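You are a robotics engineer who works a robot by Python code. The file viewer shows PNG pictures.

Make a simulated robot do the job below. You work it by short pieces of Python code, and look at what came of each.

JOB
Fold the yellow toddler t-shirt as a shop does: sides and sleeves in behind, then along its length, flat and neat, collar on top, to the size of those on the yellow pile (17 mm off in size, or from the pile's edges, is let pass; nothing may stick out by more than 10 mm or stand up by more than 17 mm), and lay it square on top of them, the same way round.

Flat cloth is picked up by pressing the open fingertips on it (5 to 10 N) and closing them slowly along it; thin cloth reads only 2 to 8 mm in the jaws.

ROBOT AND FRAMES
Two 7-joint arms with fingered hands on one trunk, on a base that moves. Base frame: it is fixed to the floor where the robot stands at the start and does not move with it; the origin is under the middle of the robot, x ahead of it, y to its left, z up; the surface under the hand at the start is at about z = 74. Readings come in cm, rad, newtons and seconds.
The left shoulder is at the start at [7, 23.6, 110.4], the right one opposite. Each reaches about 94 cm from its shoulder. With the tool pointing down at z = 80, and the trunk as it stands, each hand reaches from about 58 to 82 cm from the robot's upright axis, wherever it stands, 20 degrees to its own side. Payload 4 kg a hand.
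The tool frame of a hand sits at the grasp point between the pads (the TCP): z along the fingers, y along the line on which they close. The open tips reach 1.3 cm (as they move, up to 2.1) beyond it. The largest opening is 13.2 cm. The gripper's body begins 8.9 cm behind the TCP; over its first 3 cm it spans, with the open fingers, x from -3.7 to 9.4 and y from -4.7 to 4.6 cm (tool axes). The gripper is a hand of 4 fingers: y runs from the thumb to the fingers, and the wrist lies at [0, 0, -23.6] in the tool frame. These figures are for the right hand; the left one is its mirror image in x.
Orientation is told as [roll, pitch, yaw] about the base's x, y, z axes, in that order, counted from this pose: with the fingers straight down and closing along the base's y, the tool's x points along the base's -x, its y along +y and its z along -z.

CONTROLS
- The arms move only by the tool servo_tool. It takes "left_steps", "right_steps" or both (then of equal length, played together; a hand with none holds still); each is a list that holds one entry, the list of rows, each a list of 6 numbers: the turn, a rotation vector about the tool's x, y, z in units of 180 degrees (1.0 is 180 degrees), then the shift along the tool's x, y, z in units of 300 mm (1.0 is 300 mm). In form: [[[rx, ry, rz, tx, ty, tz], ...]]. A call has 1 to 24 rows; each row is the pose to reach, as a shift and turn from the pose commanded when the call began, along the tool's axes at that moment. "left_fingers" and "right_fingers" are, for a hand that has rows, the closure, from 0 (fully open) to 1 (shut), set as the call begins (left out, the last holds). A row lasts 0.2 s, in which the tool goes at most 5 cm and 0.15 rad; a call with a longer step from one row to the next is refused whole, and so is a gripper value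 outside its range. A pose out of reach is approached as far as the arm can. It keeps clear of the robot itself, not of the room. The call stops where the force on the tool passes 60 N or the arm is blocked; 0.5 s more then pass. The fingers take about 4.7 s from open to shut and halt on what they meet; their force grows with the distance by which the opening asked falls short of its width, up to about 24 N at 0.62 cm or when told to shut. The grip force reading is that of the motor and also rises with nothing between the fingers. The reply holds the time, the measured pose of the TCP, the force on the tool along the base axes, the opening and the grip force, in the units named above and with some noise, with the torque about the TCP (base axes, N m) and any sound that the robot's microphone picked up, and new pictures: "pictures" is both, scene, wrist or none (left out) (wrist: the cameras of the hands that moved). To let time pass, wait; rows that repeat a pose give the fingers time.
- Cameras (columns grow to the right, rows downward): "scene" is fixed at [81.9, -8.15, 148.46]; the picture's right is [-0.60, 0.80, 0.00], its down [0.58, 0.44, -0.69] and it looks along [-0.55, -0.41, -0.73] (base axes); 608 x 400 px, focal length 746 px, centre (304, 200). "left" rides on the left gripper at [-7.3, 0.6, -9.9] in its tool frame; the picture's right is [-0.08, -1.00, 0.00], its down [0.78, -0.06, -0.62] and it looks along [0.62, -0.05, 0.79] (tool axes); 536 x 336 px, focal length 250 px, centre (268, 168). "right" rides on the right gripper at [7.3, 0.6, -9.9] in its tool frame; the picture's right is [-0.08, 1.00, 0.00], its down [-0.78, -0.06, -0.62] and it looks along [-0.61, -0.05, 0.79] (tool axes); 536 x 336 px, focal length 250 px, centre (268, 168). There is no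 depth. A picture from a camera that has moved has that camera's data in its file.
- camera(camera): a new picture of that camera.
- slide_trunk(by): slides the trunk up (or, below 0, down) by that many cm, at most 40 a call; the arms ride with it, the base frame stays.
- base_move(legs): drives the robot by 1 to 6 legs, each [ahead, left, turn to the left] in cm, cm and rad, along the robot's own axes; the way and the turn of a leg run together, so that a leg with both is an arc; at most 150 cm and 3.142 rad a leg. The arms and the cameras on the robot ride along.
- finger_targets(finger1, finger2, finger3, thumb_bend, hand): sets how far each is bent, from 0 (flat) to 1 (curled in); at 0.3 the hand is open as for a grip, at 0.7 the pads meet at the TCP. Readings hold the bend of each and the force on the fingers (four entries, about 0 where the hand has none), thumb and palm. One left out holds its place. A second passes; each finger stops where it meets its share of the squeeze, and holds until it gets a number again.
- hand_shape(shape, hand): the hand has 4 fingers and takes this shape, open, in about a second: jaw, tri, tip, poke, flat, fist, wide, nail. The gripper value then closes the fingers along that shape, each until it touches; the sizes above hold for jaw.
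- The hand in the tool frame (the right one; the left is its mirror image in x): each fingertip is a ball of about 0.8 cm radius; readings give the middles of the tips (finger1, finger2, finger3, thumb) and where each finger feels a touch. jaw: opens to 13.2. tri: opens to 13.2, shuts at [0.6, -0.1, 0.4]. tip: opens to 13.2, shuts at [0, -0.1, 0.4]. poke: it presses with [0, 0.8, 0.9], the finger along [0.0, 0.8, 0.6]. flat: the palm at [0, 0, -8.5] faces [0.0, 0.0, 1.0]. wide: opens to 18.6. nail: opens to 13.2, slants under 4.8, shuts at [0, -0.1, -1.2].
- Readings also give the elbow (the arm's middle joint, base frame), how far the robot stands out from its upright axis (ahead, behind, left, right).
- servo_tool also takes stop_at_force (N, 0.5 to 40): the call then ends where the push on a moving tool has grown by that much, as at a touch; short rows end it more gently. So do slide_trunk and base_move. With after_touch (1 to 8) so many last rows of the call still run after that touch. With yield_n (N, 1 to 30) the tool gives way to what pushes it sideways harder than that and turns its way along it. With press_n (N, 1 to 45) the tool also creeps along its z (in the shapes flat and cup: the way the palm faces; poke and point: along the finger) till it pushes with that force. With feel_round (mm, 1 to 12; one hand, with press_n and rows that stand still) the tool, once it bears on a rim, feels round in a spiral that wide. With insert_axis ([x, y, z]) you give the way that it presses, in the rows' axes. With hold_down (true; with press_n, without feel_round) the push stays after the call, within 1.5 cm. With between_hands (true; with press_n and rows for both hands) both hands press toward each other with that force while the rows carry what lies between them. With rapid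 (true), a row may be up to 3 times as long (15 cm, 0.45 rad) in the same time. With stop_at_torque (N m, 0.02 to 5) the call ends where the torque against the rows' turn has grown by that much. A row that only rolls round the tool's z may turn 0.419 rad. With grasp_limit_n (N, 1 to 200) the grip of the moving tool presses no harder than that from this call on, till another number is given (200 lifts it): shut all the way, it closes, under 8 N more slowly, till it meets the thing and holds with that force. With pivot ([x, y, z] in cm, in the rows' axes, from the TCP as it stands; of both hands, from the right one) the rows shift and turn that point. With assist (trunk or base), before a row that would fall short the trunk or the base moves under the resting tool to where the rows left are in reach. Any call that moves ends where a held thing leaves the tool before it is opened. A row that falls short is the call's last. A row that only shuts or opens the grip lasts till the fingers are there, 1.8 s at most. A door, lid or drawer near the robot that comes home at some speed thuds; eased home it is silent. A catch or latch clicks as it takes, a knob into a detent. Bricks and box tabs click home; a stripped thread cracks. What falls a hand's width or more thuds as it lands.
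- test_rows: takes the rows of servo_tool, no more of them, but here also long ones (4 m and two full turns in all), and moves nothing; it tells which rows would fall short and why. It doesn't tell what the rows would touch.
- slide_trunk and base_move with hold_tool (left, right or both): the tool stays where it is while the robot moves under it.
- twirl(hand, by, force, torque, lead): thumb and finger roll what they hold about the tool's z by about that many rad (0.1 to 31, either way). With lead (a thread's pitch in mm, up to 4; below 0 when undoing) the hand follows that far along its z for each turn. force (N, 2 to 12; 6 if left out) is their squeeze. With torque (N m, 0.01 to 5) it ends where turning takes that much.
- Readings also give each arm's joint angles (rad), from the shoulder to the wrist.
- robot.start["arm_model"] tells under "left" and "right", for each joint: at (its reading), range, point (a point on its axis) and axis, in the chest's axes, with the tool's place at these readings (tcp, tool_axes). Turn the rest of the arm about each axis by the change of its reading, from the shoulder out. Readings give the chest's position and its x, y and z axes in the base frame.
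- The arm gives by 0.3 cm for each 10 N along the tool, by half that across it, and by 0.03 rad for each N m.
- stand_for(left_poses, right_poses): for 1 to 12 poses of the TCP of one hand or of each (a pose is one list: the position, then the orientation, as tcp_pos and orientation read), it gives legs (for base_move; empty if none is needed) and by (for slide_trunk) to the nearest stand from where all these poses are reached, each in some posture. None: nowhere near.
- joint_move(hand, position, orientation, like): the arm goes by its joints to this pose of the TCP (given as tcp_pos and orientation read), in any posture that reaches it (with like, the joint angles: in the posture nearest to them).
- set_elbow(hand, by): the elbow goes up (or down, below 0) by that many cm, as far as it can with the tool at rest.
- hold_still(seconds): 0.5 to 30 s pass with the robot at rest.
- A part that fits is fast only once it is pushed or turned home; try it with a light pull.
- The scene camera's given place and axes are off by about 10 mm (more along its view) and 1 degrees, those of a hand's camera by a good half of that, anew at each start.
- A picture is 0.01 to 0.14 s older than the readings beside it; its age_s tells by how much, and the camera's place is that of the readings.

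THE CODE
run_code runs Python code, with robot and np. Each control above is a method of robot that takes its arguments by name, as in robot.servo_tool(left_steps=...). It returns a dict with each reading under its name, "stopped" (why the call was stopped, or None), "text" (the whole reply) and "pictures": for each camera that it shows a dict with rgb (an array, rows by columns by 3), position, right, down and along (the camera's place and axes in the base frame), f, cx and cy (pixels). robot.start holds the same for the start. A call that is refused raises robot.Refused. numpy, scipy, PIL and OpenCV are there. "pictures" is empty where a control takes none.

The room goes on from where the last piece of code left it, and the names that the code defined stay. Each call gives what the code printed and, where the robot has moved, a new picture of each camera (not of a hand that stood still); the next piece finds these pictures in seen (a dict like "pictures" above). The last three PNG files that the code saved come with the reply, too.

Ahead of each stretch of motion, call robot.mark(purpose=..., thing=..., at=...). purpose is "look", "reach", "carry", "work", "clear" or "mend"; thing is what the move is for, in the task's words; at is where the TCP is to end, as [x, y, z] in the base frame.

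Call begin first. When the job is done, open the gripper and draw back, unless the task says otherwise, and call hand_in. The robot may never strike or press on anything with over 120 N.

Request:
begin()

```text
The code runs in /workdir/runs/start0.
time_s: 0.0
left_tcp_pos: [51.51, -7.71, 104.88]
left_orientation: [0.0, 0.002, 0.01]
left_force: [0.0, 0.0, 0.0]
left_moment: [0.0, 0.0, 0.0]
left_width: 13.18
left_gripper_force: 0.1
left_shape: jaw
left_bend: [0.3, 0.3, 0.3, 0.3]
left_finger forces: [0.1, 0.1, 0.0, 0.0, 0.0, 0.0]
left_fingertips: [[-2.36, 7.38, 0.51], [0.01, 7.42, 0.55], [2.34, 7.45, 0.52], [-0.01, -7.59, 0.51]]
left_joint angles: [2.445, -0.162, -2.093, 1.271, -1.21, 1.016, -1.745]
left_elbow: [29.91, 15.3, 135.31]
right_tcp_pos: [41.4, -52.95, 105.12]
right_orientation: [0.0, -0.005, 0.004]
right_force: [0.0, 0.0, 0.0]
right_moment: [0.0, 0.0, 0.0]
right_width: 13.18
right_gripper_force: 0.0
right_shape: jaw
right_bend: [0.3, 0.3, 0.3, 0.3]
right_finger forces: [0.1, 0.1, 0.0, 0.0, 0.0, 0.1]
right_fingertips: [[2.3, 7.38, 0.49], [-0.02, 7.4, 0.51], [-2.39, 7.42, 0.54], [-0.01, -7.48, 0.37]]
right_joint angles: [-0.052, 2.407, -0.009, 1.679, -1.358, 0.815, 0.222]
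right_elbow: [11.5, -46.92, 135.91]
trunk travel left (down, up): [-58.3, 35.7]
robot x, y, heading: [-0.17, -0.03, -0.001]
stands out: [61.0, 29.0, 30.0, 62.0]
chest position: [0.33, -0.25, 110.35]
chest axes: [[1.0, 0.0, -0.0029], [0.0, 1.0, 0.0021], [0.0029, -0.0021, 1.0]]
at 0 s; pictures: scene, right, left
```

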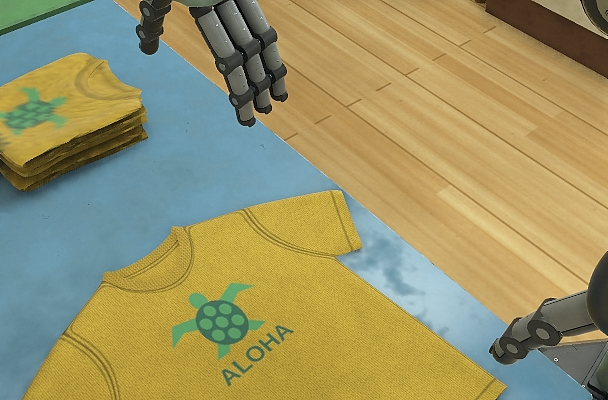

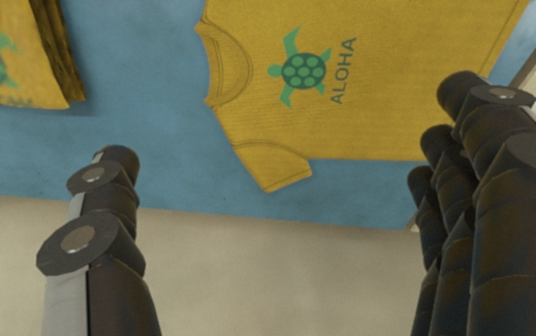

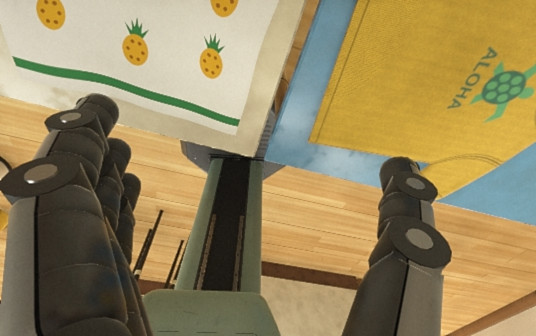

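```python
import numpy as np, cv2
from PIL import Image
S=robot.start
print(S.keys())
for k,p in S['pictures'].items():
    print(k,{a:(b if a!='rgb' else b.shape) for a,b in p.items()})
    Image.fromarray(p['rgb']).resize((p['rgb'].shape[1]*3,p['rgb'].shape[0]*3),Image.LANCZOS).save(f'start_{k}.png')
print(S['arm_model'])
```

```text
dict_keys(['stopped', 'text', 'time_s', 'left_tcp_pos', 'left_orientation', 'left_force', 'left_moment', 'left_width', 'left_gripper_force', 'left_shape', 'left_bend', 'left_finger forces', 'left_fingertips', 'left_joint angles', 'left_elbow', 'right_tcp_pos', 'right_orientation', 'right_force', 'right_moment', 'right_width', 'right_gripper_force', 'right_shape', 'right_bend', 'right_finger forces', 'right_fingertips', 'right_joint angles', 'right_elbow', 'trunk travel left (down, up)', 'robot x, y, heading', 'stands out', 'chest position', 'chest axes', 'pictures', 'arm_model'])
scene {'position': array([ 81.9 ,  -8.15, 148.46]), 'right': array([-0.601 ,  0.7992,  0.    ]), 'down': array([ 0.5807,  0.4367, -0.6871]), 'along': array([-0.5491, -0.4129, -0.7266]), 'f': 746.4, 'cx': 304.0, 'cy': 200.0, 'age_s': 0.083, 'rgb': (400, 608, 3)}
right {'position': array([ 34.  , -52.25, 115.03]), 'right': array([ 7.420e-02,  9.972e-01, -3.000e-04]), 'down': array([ 0.7822, -0.058 ,  0.6203]), 'along': array([ 0.6185, -0.0462, -0.7844]), 'f': 249.6, 'cx': 268.0, 'cy': 168.0, 'age_s': 0.048, 'rgb': (336, 536, 3)}
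left {'position': array([ 58.85,  -7.09, 114.66]), 'right': array([ 8.820e-02, -9.961e-01,  8.000e-04]), 'down': array([-0.7823, -0.0688,  0.619 ]), 'along': array([-0.6165, -0.0553, -0.7854]), 'f': 249.6, 'cx': 268.0, 'cy': 168.0, 'age_s': 0.049, 'rgb': (336, 536, 3)}
{'left': {'at': [2.44503, -0.16197, -2.09335, 1.27008, -1.20916, 1.01526, -1.74498], 'range': [[-1.15192, 2.96706], [-0.40143, 2.56563], [-2.56563, 2.56563], [0.03491, 2.51327], [-1.46608, 1.46608], [-2.00713, 2.00713], [-3.00197, 3.00197]], 'point': [[6.68, 16.46, 0.01], [6.68, 23.78, 0.0], [13.26, 22.12, 7.91], [29.53, 15.55, 25.03], [44.26, -8.37, 22.64], [50.83, -7.16, 18.52], [50.85, -7.19, 13.02]], 'axis': [[0.0, -1.0, 0.0021], [-0.7689, 0.0013, 0.6394], [-0.631, 0.1596, -0.7592], [0.7177, 0.4915, -0.4932], [-0.5155, -0.1011, -0.8509], [-0.1839, 0.9829, -0.0054], [-0.0034, 0.0048, 1.0]], 'slides': [False, False, False, False, False, False, False], 'tcp': [50.91, -7.27, -5.12], 'tool_axes': [[-0.9999, -0.0107, -0.0034], [-0.0107, 0.9999, -0.0048], [0.0034, -0.0048, -1.0]]}, 'right': {'at': [-0.05166, 2.40663, -0.00803, 1.6797, -1.35787, 0.81472, 0.22096], 'range': [[-1.15192, 2.96706], [-0.40143, 2.56563], [-2.56563, 2.56563], [0.03491, 2.51327], [-1.46608, 1.46608], [-2.00713, 2.00713], [-3.00197, 3.00197]], 'point': [[6.68, -15.99, 0.08], [6.68, -23.32, 0.1], [7.06, -30.29, 7.83], [11.07, -46.58, 25.71], [39.23, -46.8, 24.25], [40.55, -52.39, 18.9], [40.61, -52.41, 13.4]], 'axis': [[0.0, -1.0, 0.0021], [-0.9988, 0.0001, 0.0487], [0.0361, -0.669, 0.7424], [0.0407, 0.7433, 0.6678], [0.1444, -0.6657, 0.7321], [0.975, 0.2221, 0.0097], [0.011, -0.0045, -0.9999]], 'slides': [False, False, False, False, False, False, False], 'tcp': [40.81, -52.5, -4.73], 'tool_axes': [[-0.9999, -0.003, -0.0109], [-0.003, 1.0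, -0.0046], [0.011, -0.0045, -0.9999]]}}
at 0 s; pictures: start_scene.png, start_right.png, start_left.png
```

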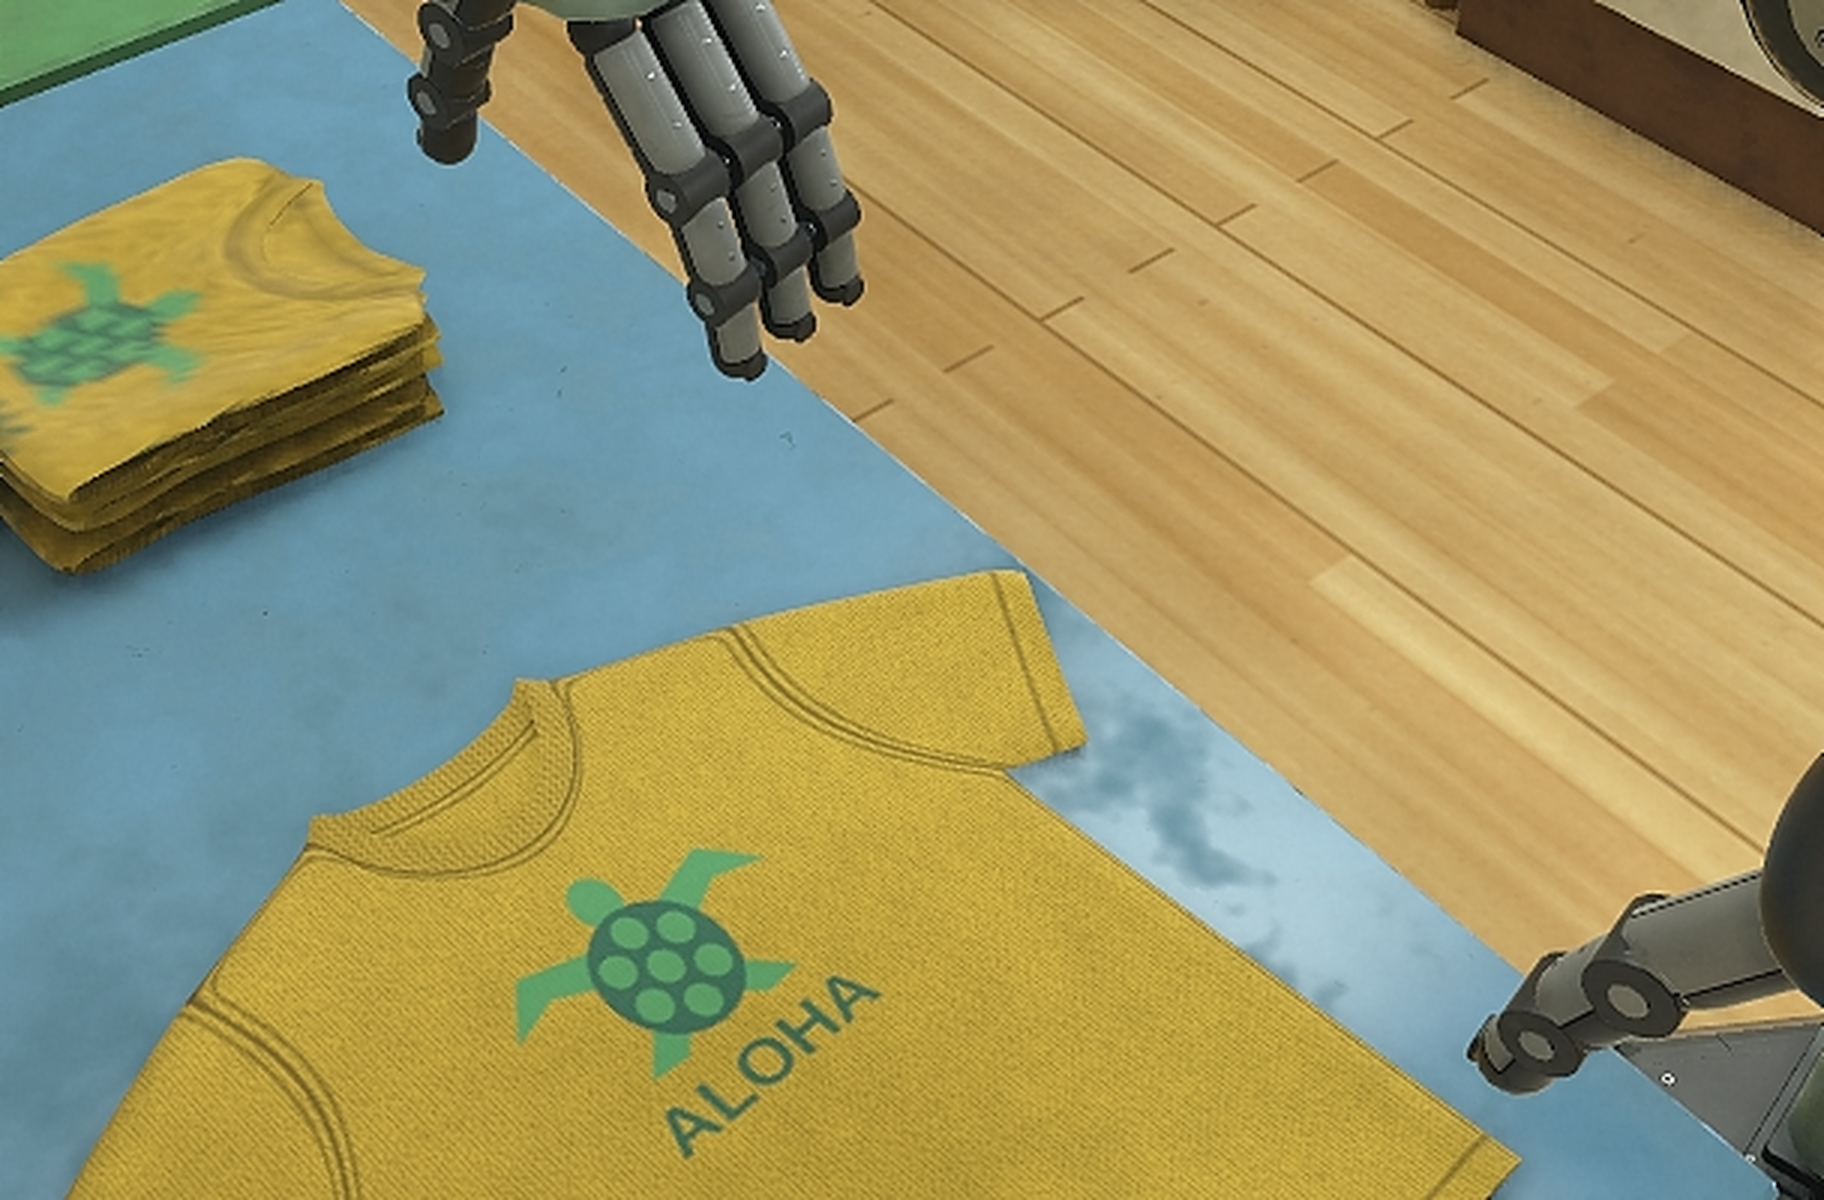

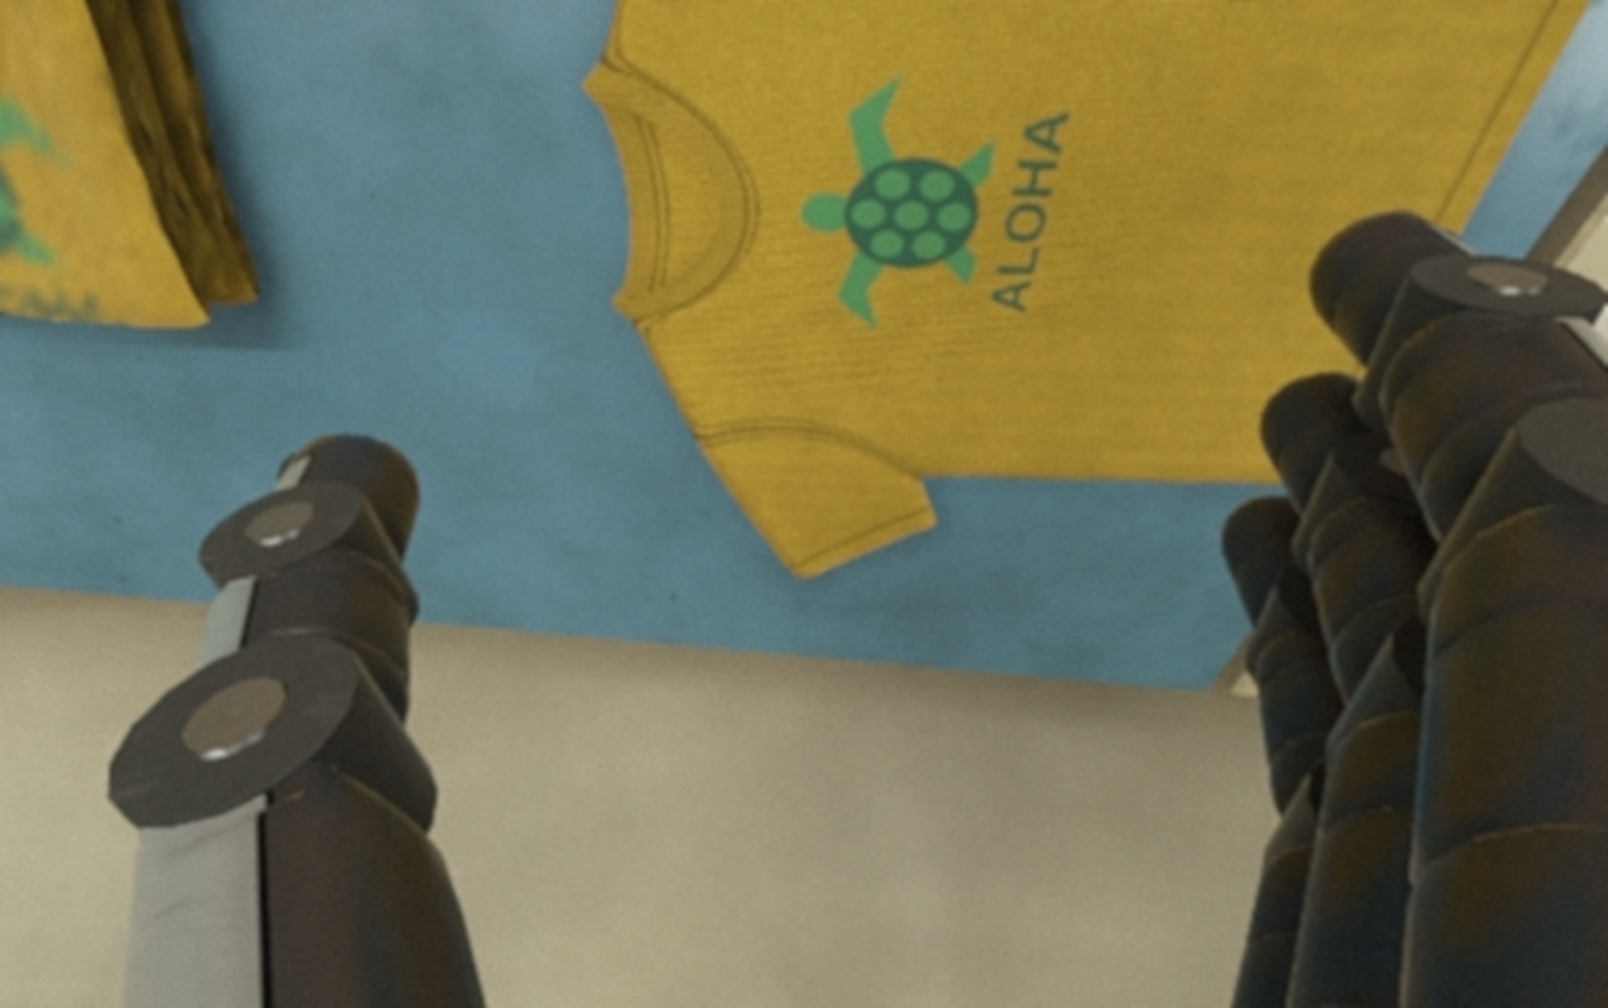

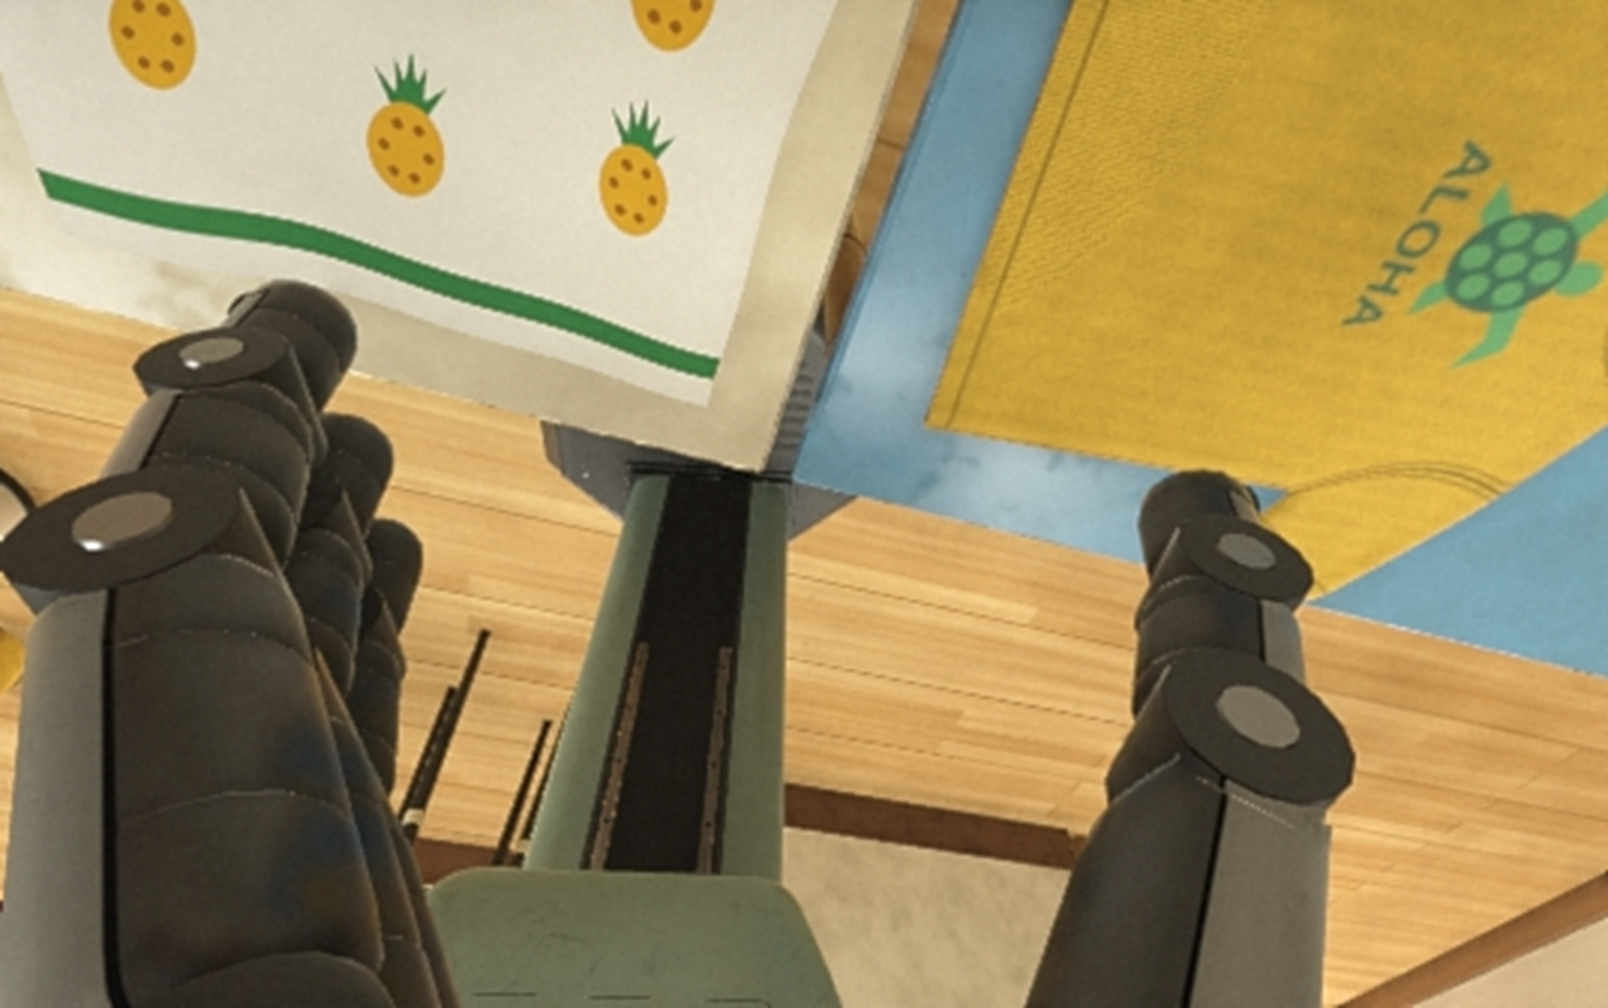

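```python
def proj(p,P):
    P=np.asarray(P,float); d=P-p['position']
    z=d@p['along']; return np.stack([p['cx']+p['f']*(d@p['right'])/z, p['cy']+p['f']*(d@p['down'])/z],-1), z
def ray(p,u,v):
    d=p['along']+p['right']*(u-p['cx'])/p['f']+p['down']*(v-p['cy'])/p['f']; return d/np.linalg.norm(d)
def hit(p,u,v,z=74.0):
    d=ray(p,u,v); t=(z-p['position'][2])/d[2]; return p['position']+t*d
def ortho(p,z=74.0,x0=10,x1=100,y0=-110,y1=20,s=10,grid=True):
    # picture: right = -y, down = -x  (as seen from the robot)
    xs=np.arange(x1,x0,-1/s); ys=np.arange(y1,y0,-1/s)
    Y,X=np.meshgrid(ys,xs); P=np.stack([X,Y,np.full_like(X,z)],-1)
    uv,zz=proj(p,P); uv[zz<=0]=-10
    im=cv2.remap(p['rgb'],(uv[...,0]-0.5).astype('f4'),(uv[...,1]-0.5).astype('f4'),cv2.INTER_CUBIC)
    im=np.ascontiguousarray(im)
    if grid:
        g=grid if grid is not True else 10
        ov=im.copy()
        for x in range(int(np.ceil(x0/g))*g,int(x1)+1,g):
            r=int(round((x1-x)*s)); cv2.line(ov,(0,r),(im.shape[1],r),(255,255,255),1); cv2.putText(im,str(x),(2,r-2),0,0.5,(255,0,0),1);cv2.putText(ov,str(x),(2,r-2),0,0.5,(255,0,0),1)
        for y in range(int(np.ceil(y0/g))*g,int(y1)+1,g):
            c=int(round((y1-y)*s)); cv2.line(ov,(c,0),(c,im.shape[0]),(255,255,255),1); cv2.putText(im,str(y),(c+2,14),0,0.5,(255,0,0),1);cv2.putText(ov,str(y),(c+2,14),0,0.5,(255,0,0),1)
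        im=cv2.addWeighted(im,0.6,ov,0.4,0)
    return im
for k,p in S['pictures'].items():
    Image.fromarray(ortho(p,s=12)).save(f'o_{k}.png')
```

```text
at 0 s; pictures: o_scene.png, o_right.png, o_left.png
```

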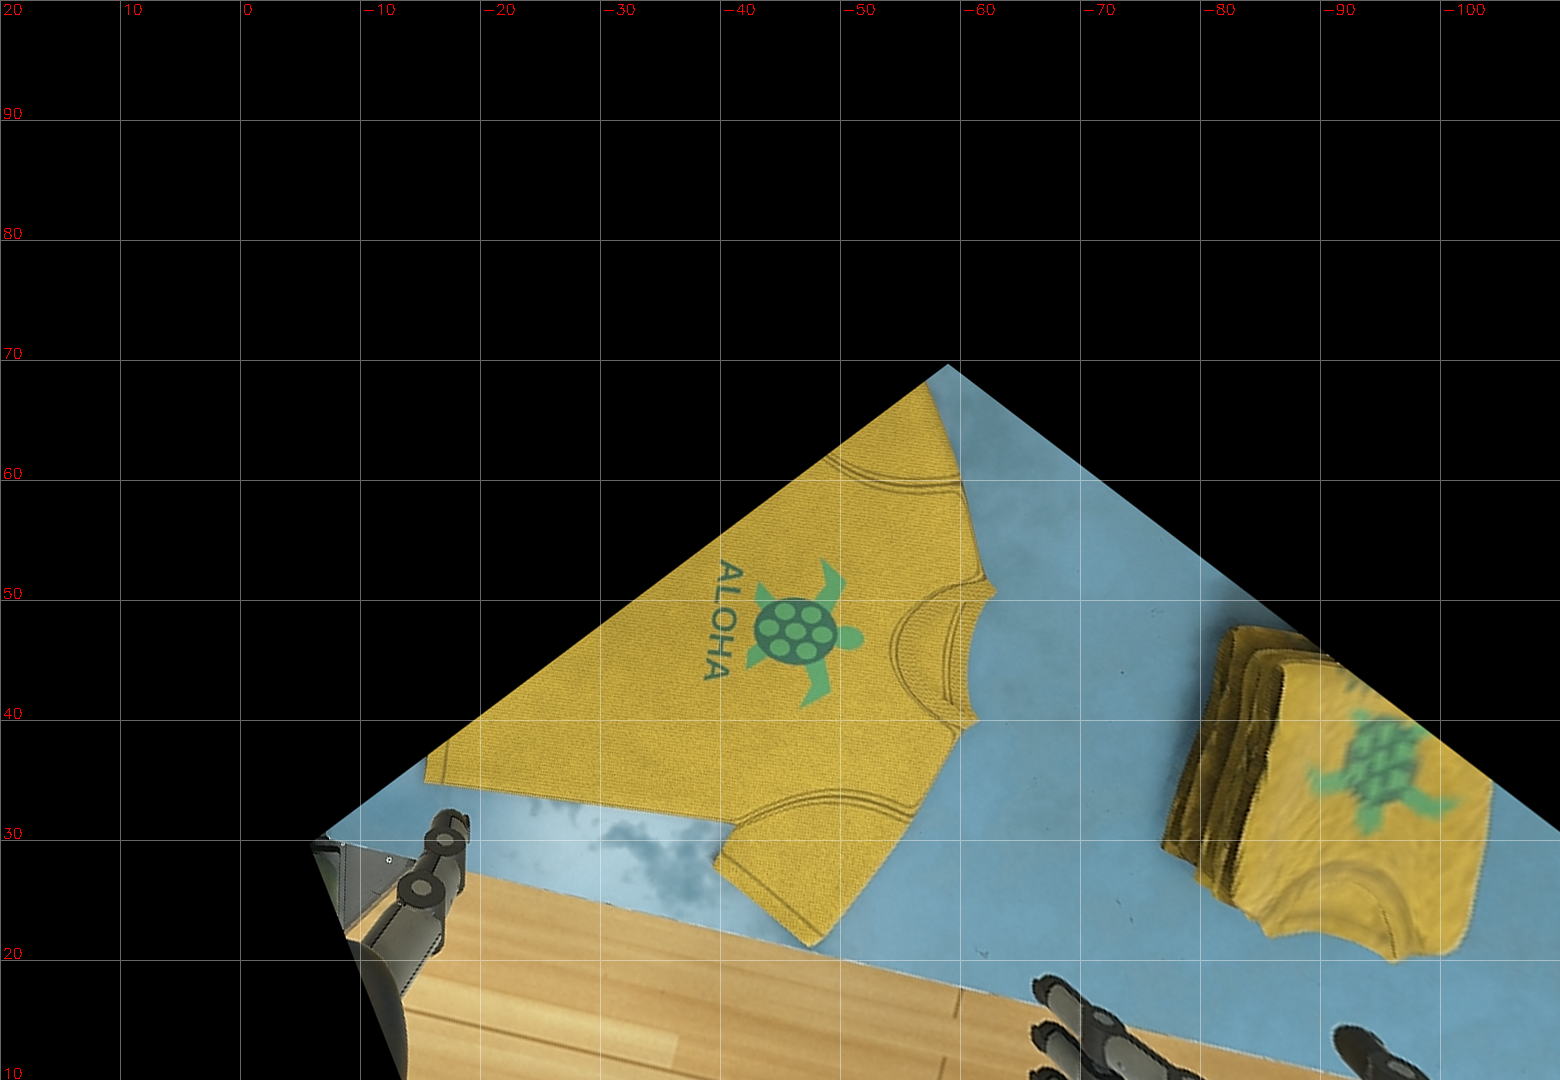

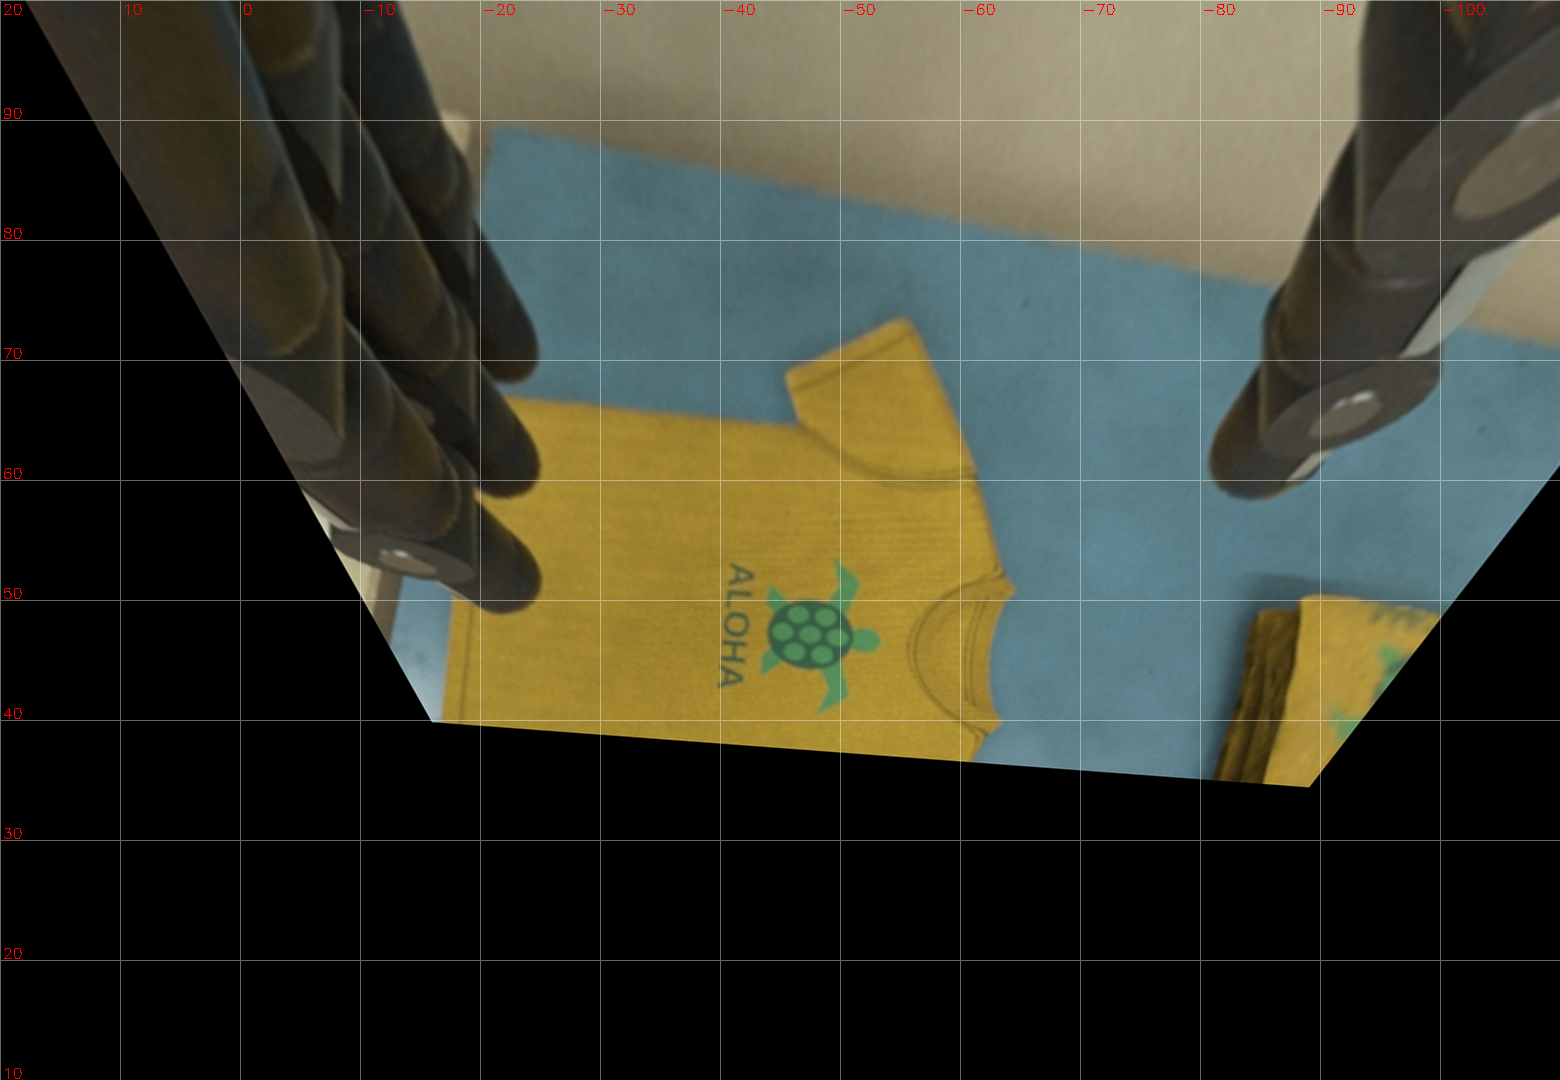

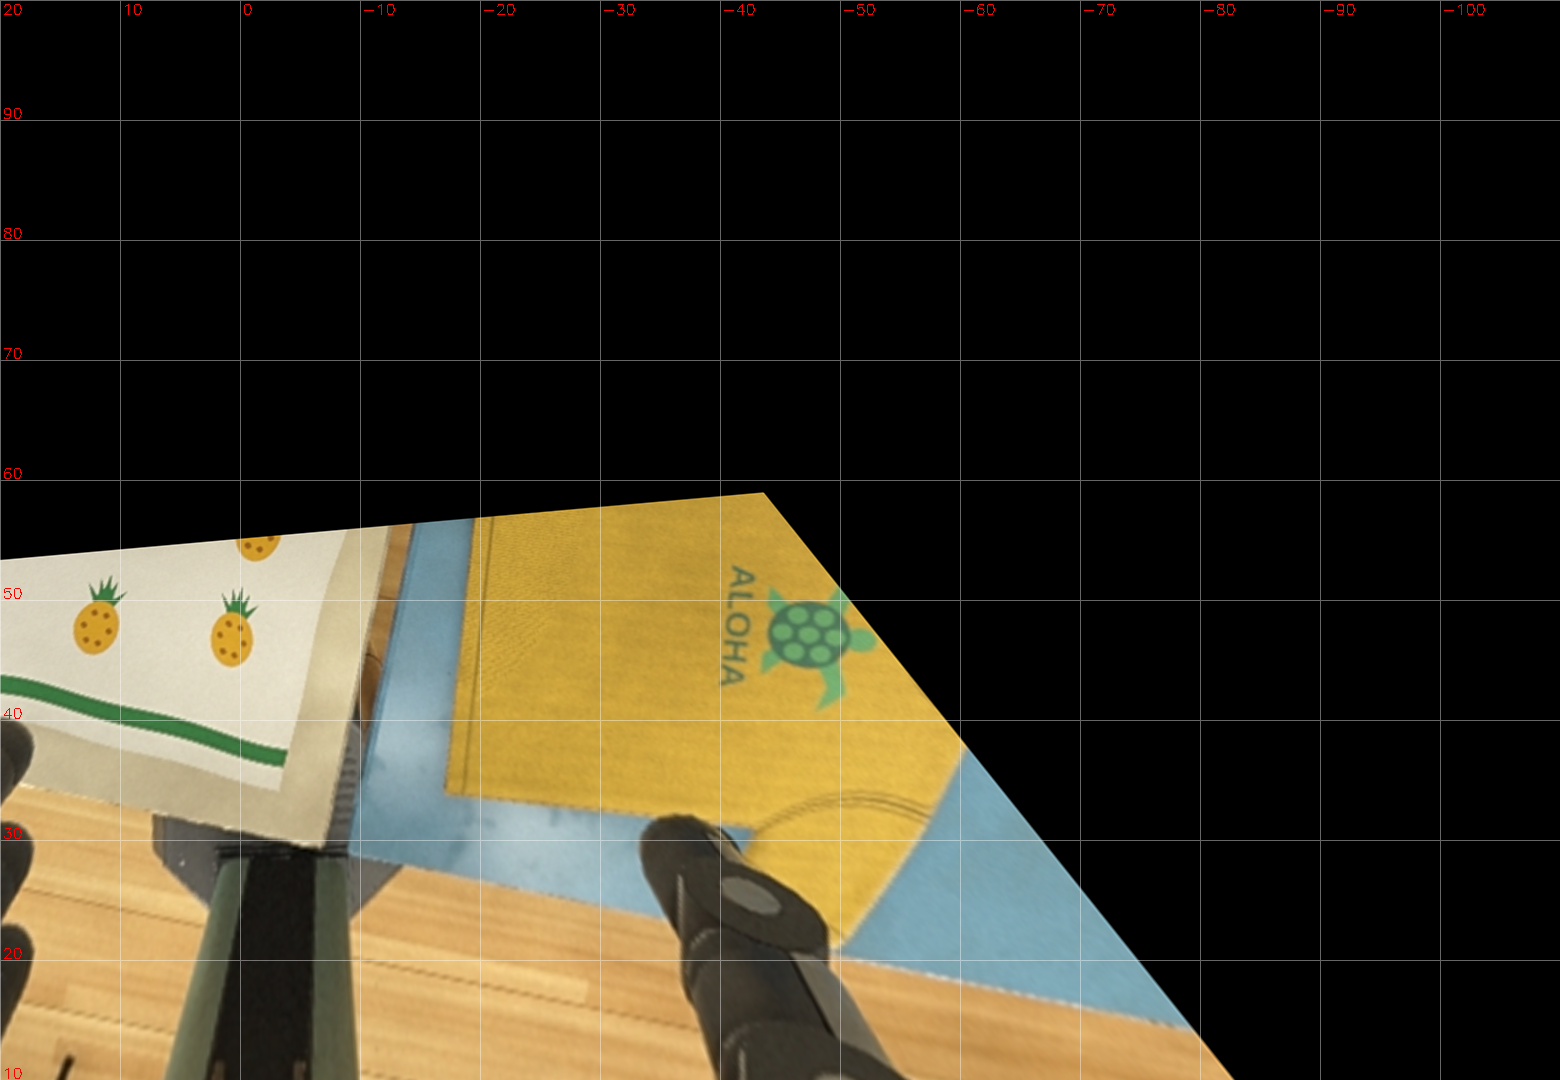

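```python
from scipy.spatial.transform import Rotation as Rot
from scipy.optimize import least_squares
AM=S['arm_model']
R0=np.diag([-1.,1.,-1.])
def Rof(rpy): return Rot.from_euler('xyz',rpy).as_matrix()@R0
def rpy_of(R): return Rot.from_matrix(R@R0.T).as_euler('xyz')
def rod(a,t):
    a=a/np.linalg.norm(a); K=np.array([[0,-a[2],a[1]],[a[2],0,-a[0]],[-a[1],a[0],0]])
    return np.eye(3)+np.sin(t)*K+(1-np.cos(t))*K@K
def fk(h,q,full=False):
    m=AM[h]; R=np.eye(3); t=np.zeros(3); pts=[];axs=[]
    for i in range(7):
        a=np.array(m['axis'][i]); p=np.array(m['point'][i])
        pts.append(R@p+t); axs.append(R@a)
        Ri=rod(a,q[i]-m['at'][i]); ti=p-Ri@p
        t=R@ti+t; R=R@Ri
    P=R@np.array(m['tcp'])+t; Rt=R@np.array(m['tool_axes']).T
    return (P,Rt,np.array(pts),np.array(axs)) if full else (P,Rt)
for h in ['left','right']:
    P,R=fk(h,S[h+'_joint angles']); C=np.array(S['chest axes']).T
    print(h,C@P+S['chest position'],rpy_of(C@R), S[h+'_tcp_pos'],S[h+'_orientation'])
def ik(h,P,R,q0,iters=60,margin=0.06):
    rng=np.array(AM[h]['range']); lo=rng[:,0]+margin; hi=rng[:,1]-margin
    q=np.clip(np.array(q0,float),lo,hi)
    for it in range(iters):
        p,r,pts,axs=fk(h,q,True)
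        e=np.r_[(P-p)/30, Rot.from_matrix(R@r.T).as_rotvec()]
        if np.linalg.norm(e)<1e-3: break
        J=np.vstack([np.cross(axs,p-pts).T/30,axs.T])
        act=np.ones(7)
        for k in range(3):
            Ja=J*act; dq=Ja.T@np.linalg.solve(Ja@Ja.T+1e-3*np.eye(6),e)
            bad=((q<=lo+1e-6)&(dq<0))|((q>=hi-1e-6)&(dq>0))
            if not bad.any(): break
            act[bad]=0
        n=np.abs(dq).max(); 
        if n>0.3: dq*=0.3/n
        q=np.clip(q+dq,lo,hi)
    return q,np.linalg.norm(e)
# green thing, table edges
sc=S['pictures']['scene']
print(hit(sc,0,35),hit(sc,94,0))
for u,v in [(345,5),(1030,570),(1520,975),(1755,1195)]: print(hit(sc,u/3,v/3))
# reach map in chest frame for the right arm, tool down
for dz in [-30,-42,-54]:
  for yaw in [-1.57,0,1.57]:
    print('dz',dz,'yaw',yaw)
    for y in [10,-5,-20,-35]:
        s=''
        for x in range(25,95,5):
            ok=False
            for q0 in [S['right_joint angles'],[0.5,1.2,0,1.2,-0.5,0.8,-yaw]]:
                q,e=ik('right',np.array([x,y,dz]),Rof([0,0,yaw]),q0)
                if e<3e-3: ok=True;break
            s+=' %2d'%x if ok else '  .'
        print('  y',y,'\t',s)
```

```text
left [ 51.17147299  -7.49903347 105.04478701] [-0.00191317  0.00084477  0.01065758] [51.51, -7.71, 104.88] [0.0, 0.002, 0.01]
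right [ 41.10951019 -52.77500201 105.38502024] [-0.00263159 -0.00743272  0.00070584] [41.4, -52.95, 105.12] [0.0, -0.005, 0.004]
[  25.84016077 -116.3261461    74.        ] [   8.3844631  -111.74681916   74.        ]
[   6.45492463 -108.24361953   74.        ]
[ 20.81294213 -47.24180022  74.        ]
[ 27.48949638 -19.01043182  74.        ]
[31.0364601  -7.82095762 74.        ]
dz -30 yaw -1.57
  y 10 	   .  .  .  .  .  .  . 60  .  .  .  .  .  .
  y -5 	   .  .  .  .  .  .  .  . 65  .  .  .  .  .
  y -20 	   .  .  .  . 45  .  .  . 65 70  .  .  .  .
  y -35 	   .  . 35 40 45 50 55 60 65 70  .  .  .  .
dz -30 yaw 0
  y 10 	  25 30 35  .  .  .  . 60  .  .  .  .  .  .
  y -5 	   .  . 35  .  .  .  .  . 65  .  .  .  .  .
  y -20 	   .  . 35 40 45  .  .  . 65 70  .  .  .  .
  y -35 	   .  . 35 40 45 50 55 60 65 70  .  .  .  .
dz -30 yaw 1.57
  y 10 	  25 30 35  .  .  .  . 60  .  .  .  .  .  .
  y -5 	   .  . 35  .  .  .  .  . 65  .  .  .  .  .
  y -20 	   .  . 35 40 45  .  .  . 65 70  .  .  .  .
  y -35 	   .  . 35 40 45 50 55 60 65 70  .  .  .  .
dz -42 yaw -1.57
  y 10 	   .  .  .  .  .  . 55  .  .  .  .  .  .  .
  y -5 	   .  .  .  .  .  .  . 60 65  .  .  .  .  .
  y -20 	   .  .  .  .  .  .  . 60 65 70 75  .  .  .
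  y -35 	   . 30 35 40 45 50  .  . 65 70  .  .  .  .
dz -42 yaw 0
  y 10 	  25 30 35 40  .  . 55  .  .  .  .  .  .  .
  y -5 	  25 30 35  .  .  .  . 60 65  .  .  .  .  .
  y -20 	   . 30  .  .  .  .  . 60 65 70 75  .  .  .
  y -35 	   . 30 35 40 45 50  .  . 65 70  .  .  .  .
dz -42 yaw 1.57
  y 10 	  25 30 35 40  .  . 55  .  .  .  .  .  .  .
  y -5 	  25 30 35  .  .  .  . 60 65  .  .  .  .  .
  y -20 	   . 30  .  .  .  .  . 60 65 70 75  .  .  .
  y -35 	   . 30 35 40 45 50  .  . 65 70  .  .  .  .
dz -54 yaw -1.57
  y 10 	   .  .  . 40 45 50 55  .  .  .  .  .  .  .
  y -5 	   .  .  .  .  . 50 55 60 65  .  .  .  .  .
  y -20 	  25 30  .  .  .  . 55 60 65 70  .  .  .  .
  y -35 	  25 30  .  .  .  .  . 60 65  .  .  .  .  .
dz -54 yaw 0
  y 10 	  25 30 35 40 45 50 55  .  .  .  .  .  .  .
  y -5 	  25 30 35  .  . 50 55 60 65  .  .  .  .  .
  y -20 	  25 30  .  .  .  . 55 60 65 70  .  .  .  .
  y -35 	  25 30  .  .  .  .  . 60 65  .  .  .  .  .
dz -54 yaw 1.57
  y 10 	  25 30 35 40 45 50 55  .  .  .  .  .  .  .
  y -5 	  25 30 35  .  . 50 55 60 65  .  .  .  .  .
  y -20 	  25 30  .  .  .  . 55 60 65 70  .  .  .  .
  y -35 	  25 30  .  .  .  .  . 60 65  .  .  .  .  .
at 0 s; pictures: none, as the robot has not moved
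```

```python
rs=np.random.RandomState(0)
def sols(h,P,R,n=14,margin=0.08):
    rng=np.array(AM[h]['range']); out=[]
    for k in range(n):
        q0=rng[:,0]+rs.rand(7)*(rng[:,1]-rng[:,0])
        q,e=ik(h,P,R,q0,iters=40,margin=margin)
        if e<3e-3: out.append(q)
    return out
np.set_printoptions(precision=2,suppress=True,linewidth=160)
for P in [[50,-20,-35],[50,-20,-50],[65,-20,-35],[45,-20,-5],[45,-20,-20]]:
    print(P)
    ss=sols('right',np.array(P,float),Rof([0,0,0]),n=30)
    ss.sort(key=lambda q:q[2])
    for q in ss: 
        p,r,pts,ax=fk('right',q,True); print('   ',q,'elbow',pts[3],'wrist',pts[4])
```

```text
[50, -20, -35]
    [ 1.87  0.64 -2.12  1.87 -1.15  0.13  1.19] elbow [ 35.39 -41.76   7.27] wrist [ 49.09 -19.62  -3.58]
    [ 1.81  0.66 -2.03  1.86 -1.22  0.1   1.17] elbow [ 35.33 -42.36   5.79] wrist [ 49.29 -19.71  -3.55]
    [ 1.77  0.67 -1.98  1.85 -1.26  0.08  1.16] elbow [ 35.3  -42.66   4.83] wrist [ 49.44 -19.74  -3.54]
    [ 1.65  0.7  -1.8   1.83 -1.38  0.02  1.13] elbow [ 35.15 -43.38   1.77] wrist [ 49.9  -19.94  -3.52]
    [ 1.64  0.7  -1.79  1.83 -1.39  0.01  1.12] elbow [ 35.14 -43.41   1.58] wrist [ 49.93 -19.95  -3.52]
[50, -20, -50]
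    [ 1.26  0.64 -1.72  1.59 -1.24 -0.25  0.92] elbow [ 34.8  -41.74  -9.19] wrist [ 51.53 -21.16 -18.76]
    [ 1.24  0.65 -1.68  1.58 -1.26 -0.26  0.91] elbow [ 34.59 -41.8   -9.67] wrist [ 51.61 -21.24 -18.79]
    [ 1.23  0.65 -1.66  1.58 -1.27 -0.27  0.9 ] elbow [ 34.46 -41.83  -9.99] wrist [ 51.66 -21.29 -18.81]
    [ 1.1   0.65 -1.46  1.56 -1.38 -0.37  0.85] elbow [ 33.19 -41.85 -12.93] wrist [ 52.11 -21.84 -19.04]
    [ 1.1   0.65 -1.45  1.56 -1.38 -0.37  0.85] elbow [ 33.18 -41.84 -12.98] wrist [ 52.12 -21.85 -19.04]
    [ 1.09  0.65 -1.45  1.56 -1.39 -0.37  0.85] elbow [ 33.12 -41.83 -13.11] wrist [ 52.14 -21.88 -19.05]
    [ 0.24  0.18 -0.43  1.66  0.86 -1.93 -2.01] elbow [ 17.83 -28.42 -32.55] wrist [ 43.33 -16.87 -29.12]
    [ 0.18  0.1  -0.27  1.7   0.49 -1.88 -1.79] elbow [ 15.92 -25.98 -33.42] wrist [ 42.68 -18.41 -28.78]
    [ 0.16 -0.12  0.11  1.7  -0.46 -1.88 -1.22] elbow [ 15.35 -19.47 -33.46] wrist [ 42.98 -22.57 -28.77]
    [ 0.19 -0.19  0.22  1.67 -0.73 -1.91 -1.06] elbow [ 16.3  -17.52 -32.91] wrist [ 43.54 -23.65 -28.97]
[65, -20, -35]
    [ 1.87  0.27 -2.41  1.2  -0.94  0.53  0.98] elbow [ 39.88 -30.43   8.02] wrist [ 61.7  -17.78  -4.59]
    [ 1.62  0.37 -1.84  1.03 -1.38  0.17  0.67] elbow [ 40.16 -33.01   1.08] wrist [ 64.15 -18.95  -3.63]
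    [ 1.62  0.37 -1.83  1.03 -1.39  0.16  0.67] elbow [ 40.17 -33.     0.93] wrist [ 64.21 -19.    -3.62]
    [ 1.62  0.37 -1.83  1.03 -1.39  0.16  0.67] elbow [ 40.16 -33.01   0.94] wrist [ 64.21 -19.    -3.61]
[45, -20, -5]
    [ 2.71  0.55 -2.28  1.95 -1.25  0.85  1.19] elbow [ 21.52 -39.24  27.34] wrist [ 39.51 -17.81  23.82]
    [ 2.63  0.59 -2.17  1.93 -1.37  0.81  1.16] elbow [ 23.08 -40.37  25.72] wrist [ 39.8  -17.72  24.06]
    [ 2.62  0.59 -2.15  1.93 -1.38  0.8   1.16] elbow [ 23.26 -40.49  25.52] wrist [ 39.83 -17.72  24.08]
    [ 2.61  0.59 -2.15  1.93 -1.39  0.8   1.16] elbow [ 23.35 -40.54  25.42] wrist [ 39.85 -17.71  24.1 ]
[45, -20, -20]
    [ 2.35  0.66 -2.21  2.11 -1.17  0.45  1.35] elbow [ 28.52 -42.7   19.15] wrist [ 41.65 -19.23  10.7 ]
    [ 2.2   0.73 -2.    2.1  -1.34  0.4   1.31] elbow [ 29.95 -44.27  15.45] wrist [ 42.05 -19.21  10.87]
    [ 2.17  0.74 -1.96  2.09 -1.38  0.39  1.31] elbow [ 30.22 -44.49  14.71] wrist [ 42.13 -19.22  10.9 ]
    [ 2.16  0.74 -1.95  2.09 -1.38  0.39  1.31] elbow [ 30.28 -44.54  14.55] wrist [ 42.15 -19.22  10.9 ]
    [ 2.16  0.74 -1.95  2.09 -1.39  0.39  1.31] elbow [ 30.3  -44.56  14.48] wrist [ 42.15 -19.23  10.9 ]
    [-0.78  2.49  0.91  2.12 -1.15  0.46  1.35] elbow [ 28.36 -42.5   19.55] wrist [ 41.62 -19.24  10.68]
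    [-0.78  2.49  0.91  2.12 -1.15  0.46  1.35] elbow [ 28.36 -42.5   19.55] wrist [ 41.62 -19.24  10.68]
    [-0.78  2.49  0.91  2.12 -1.15  0.46  1.35] elbow [ 28.37 -42.5   19.54] wrist [ 41.62 -19.24  10.68]
    [-0.78  2.49  0.91  2.12 -1.15  0.46  1.35] elbow [ 28.38 -42.5   19.53] wrist [ 41.62 -19.23  10.68]
at 0 s; pictures: none, as the robot has not moved
```

```python
def crop(p,u0,v0,u1,v1,k=8,name='c.png',step=10,gain=1.0):
    rgb=p['rgb'] if isinstance(p,dict) else p
    im=cv2.resize(np.ascontiguousarray(rgb[v0:v1,u0:u1]),None,fx=k,fy=k,interpolation=cv2.INTER_CUBIC)
    if gain!=1: im=np.clip(255*(im/255.)**(1/gain),0,255).astype('u1')
    for u in range((u0//step+1)*step,u1,step):
        c=(u-u0)*k; cv2.line(im,(c,0),(c,8),(255,0,0),1); cv2.putText(im,str(u),(c-12,20),0,0.4,(255,0,0),1)
    for v in range((v0//step+1)*step,v1,step):
        r=(v-v0)*k; cv2.line(im,(0,r),(8,r),(255,0,0),1); cv2.putText(im,str(v),(10,r+4),0,0.4,(255,0,0),1)
    Image.fromarray(im).save(name); return im
crop(sc,0,40,170,210,8,'c1.png',gain=1.3)
crop(S['pictures']['right'],0,0,110,130,8,'c2.png',gain=1.3)
# feature matches on the table plane between scene and hand cameras
def gray(im): return cv2.cvtColor(im,cv2.COLOR_RGB2GRAY)
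o={k:ortho(p,s=12,x0=35,x1=60,y0=-68,y1=-35,grid=False) for k,p in S['pictures'].items()}
Image.fromarray(cv2.resize(np.hstack([o['scene'],o['right'],o['left']]),None,fx=1.5,fy=1.5)).save('c3.png')
```

```text
at 0 s; pictures: c1.png, c2.png, c3.png
```

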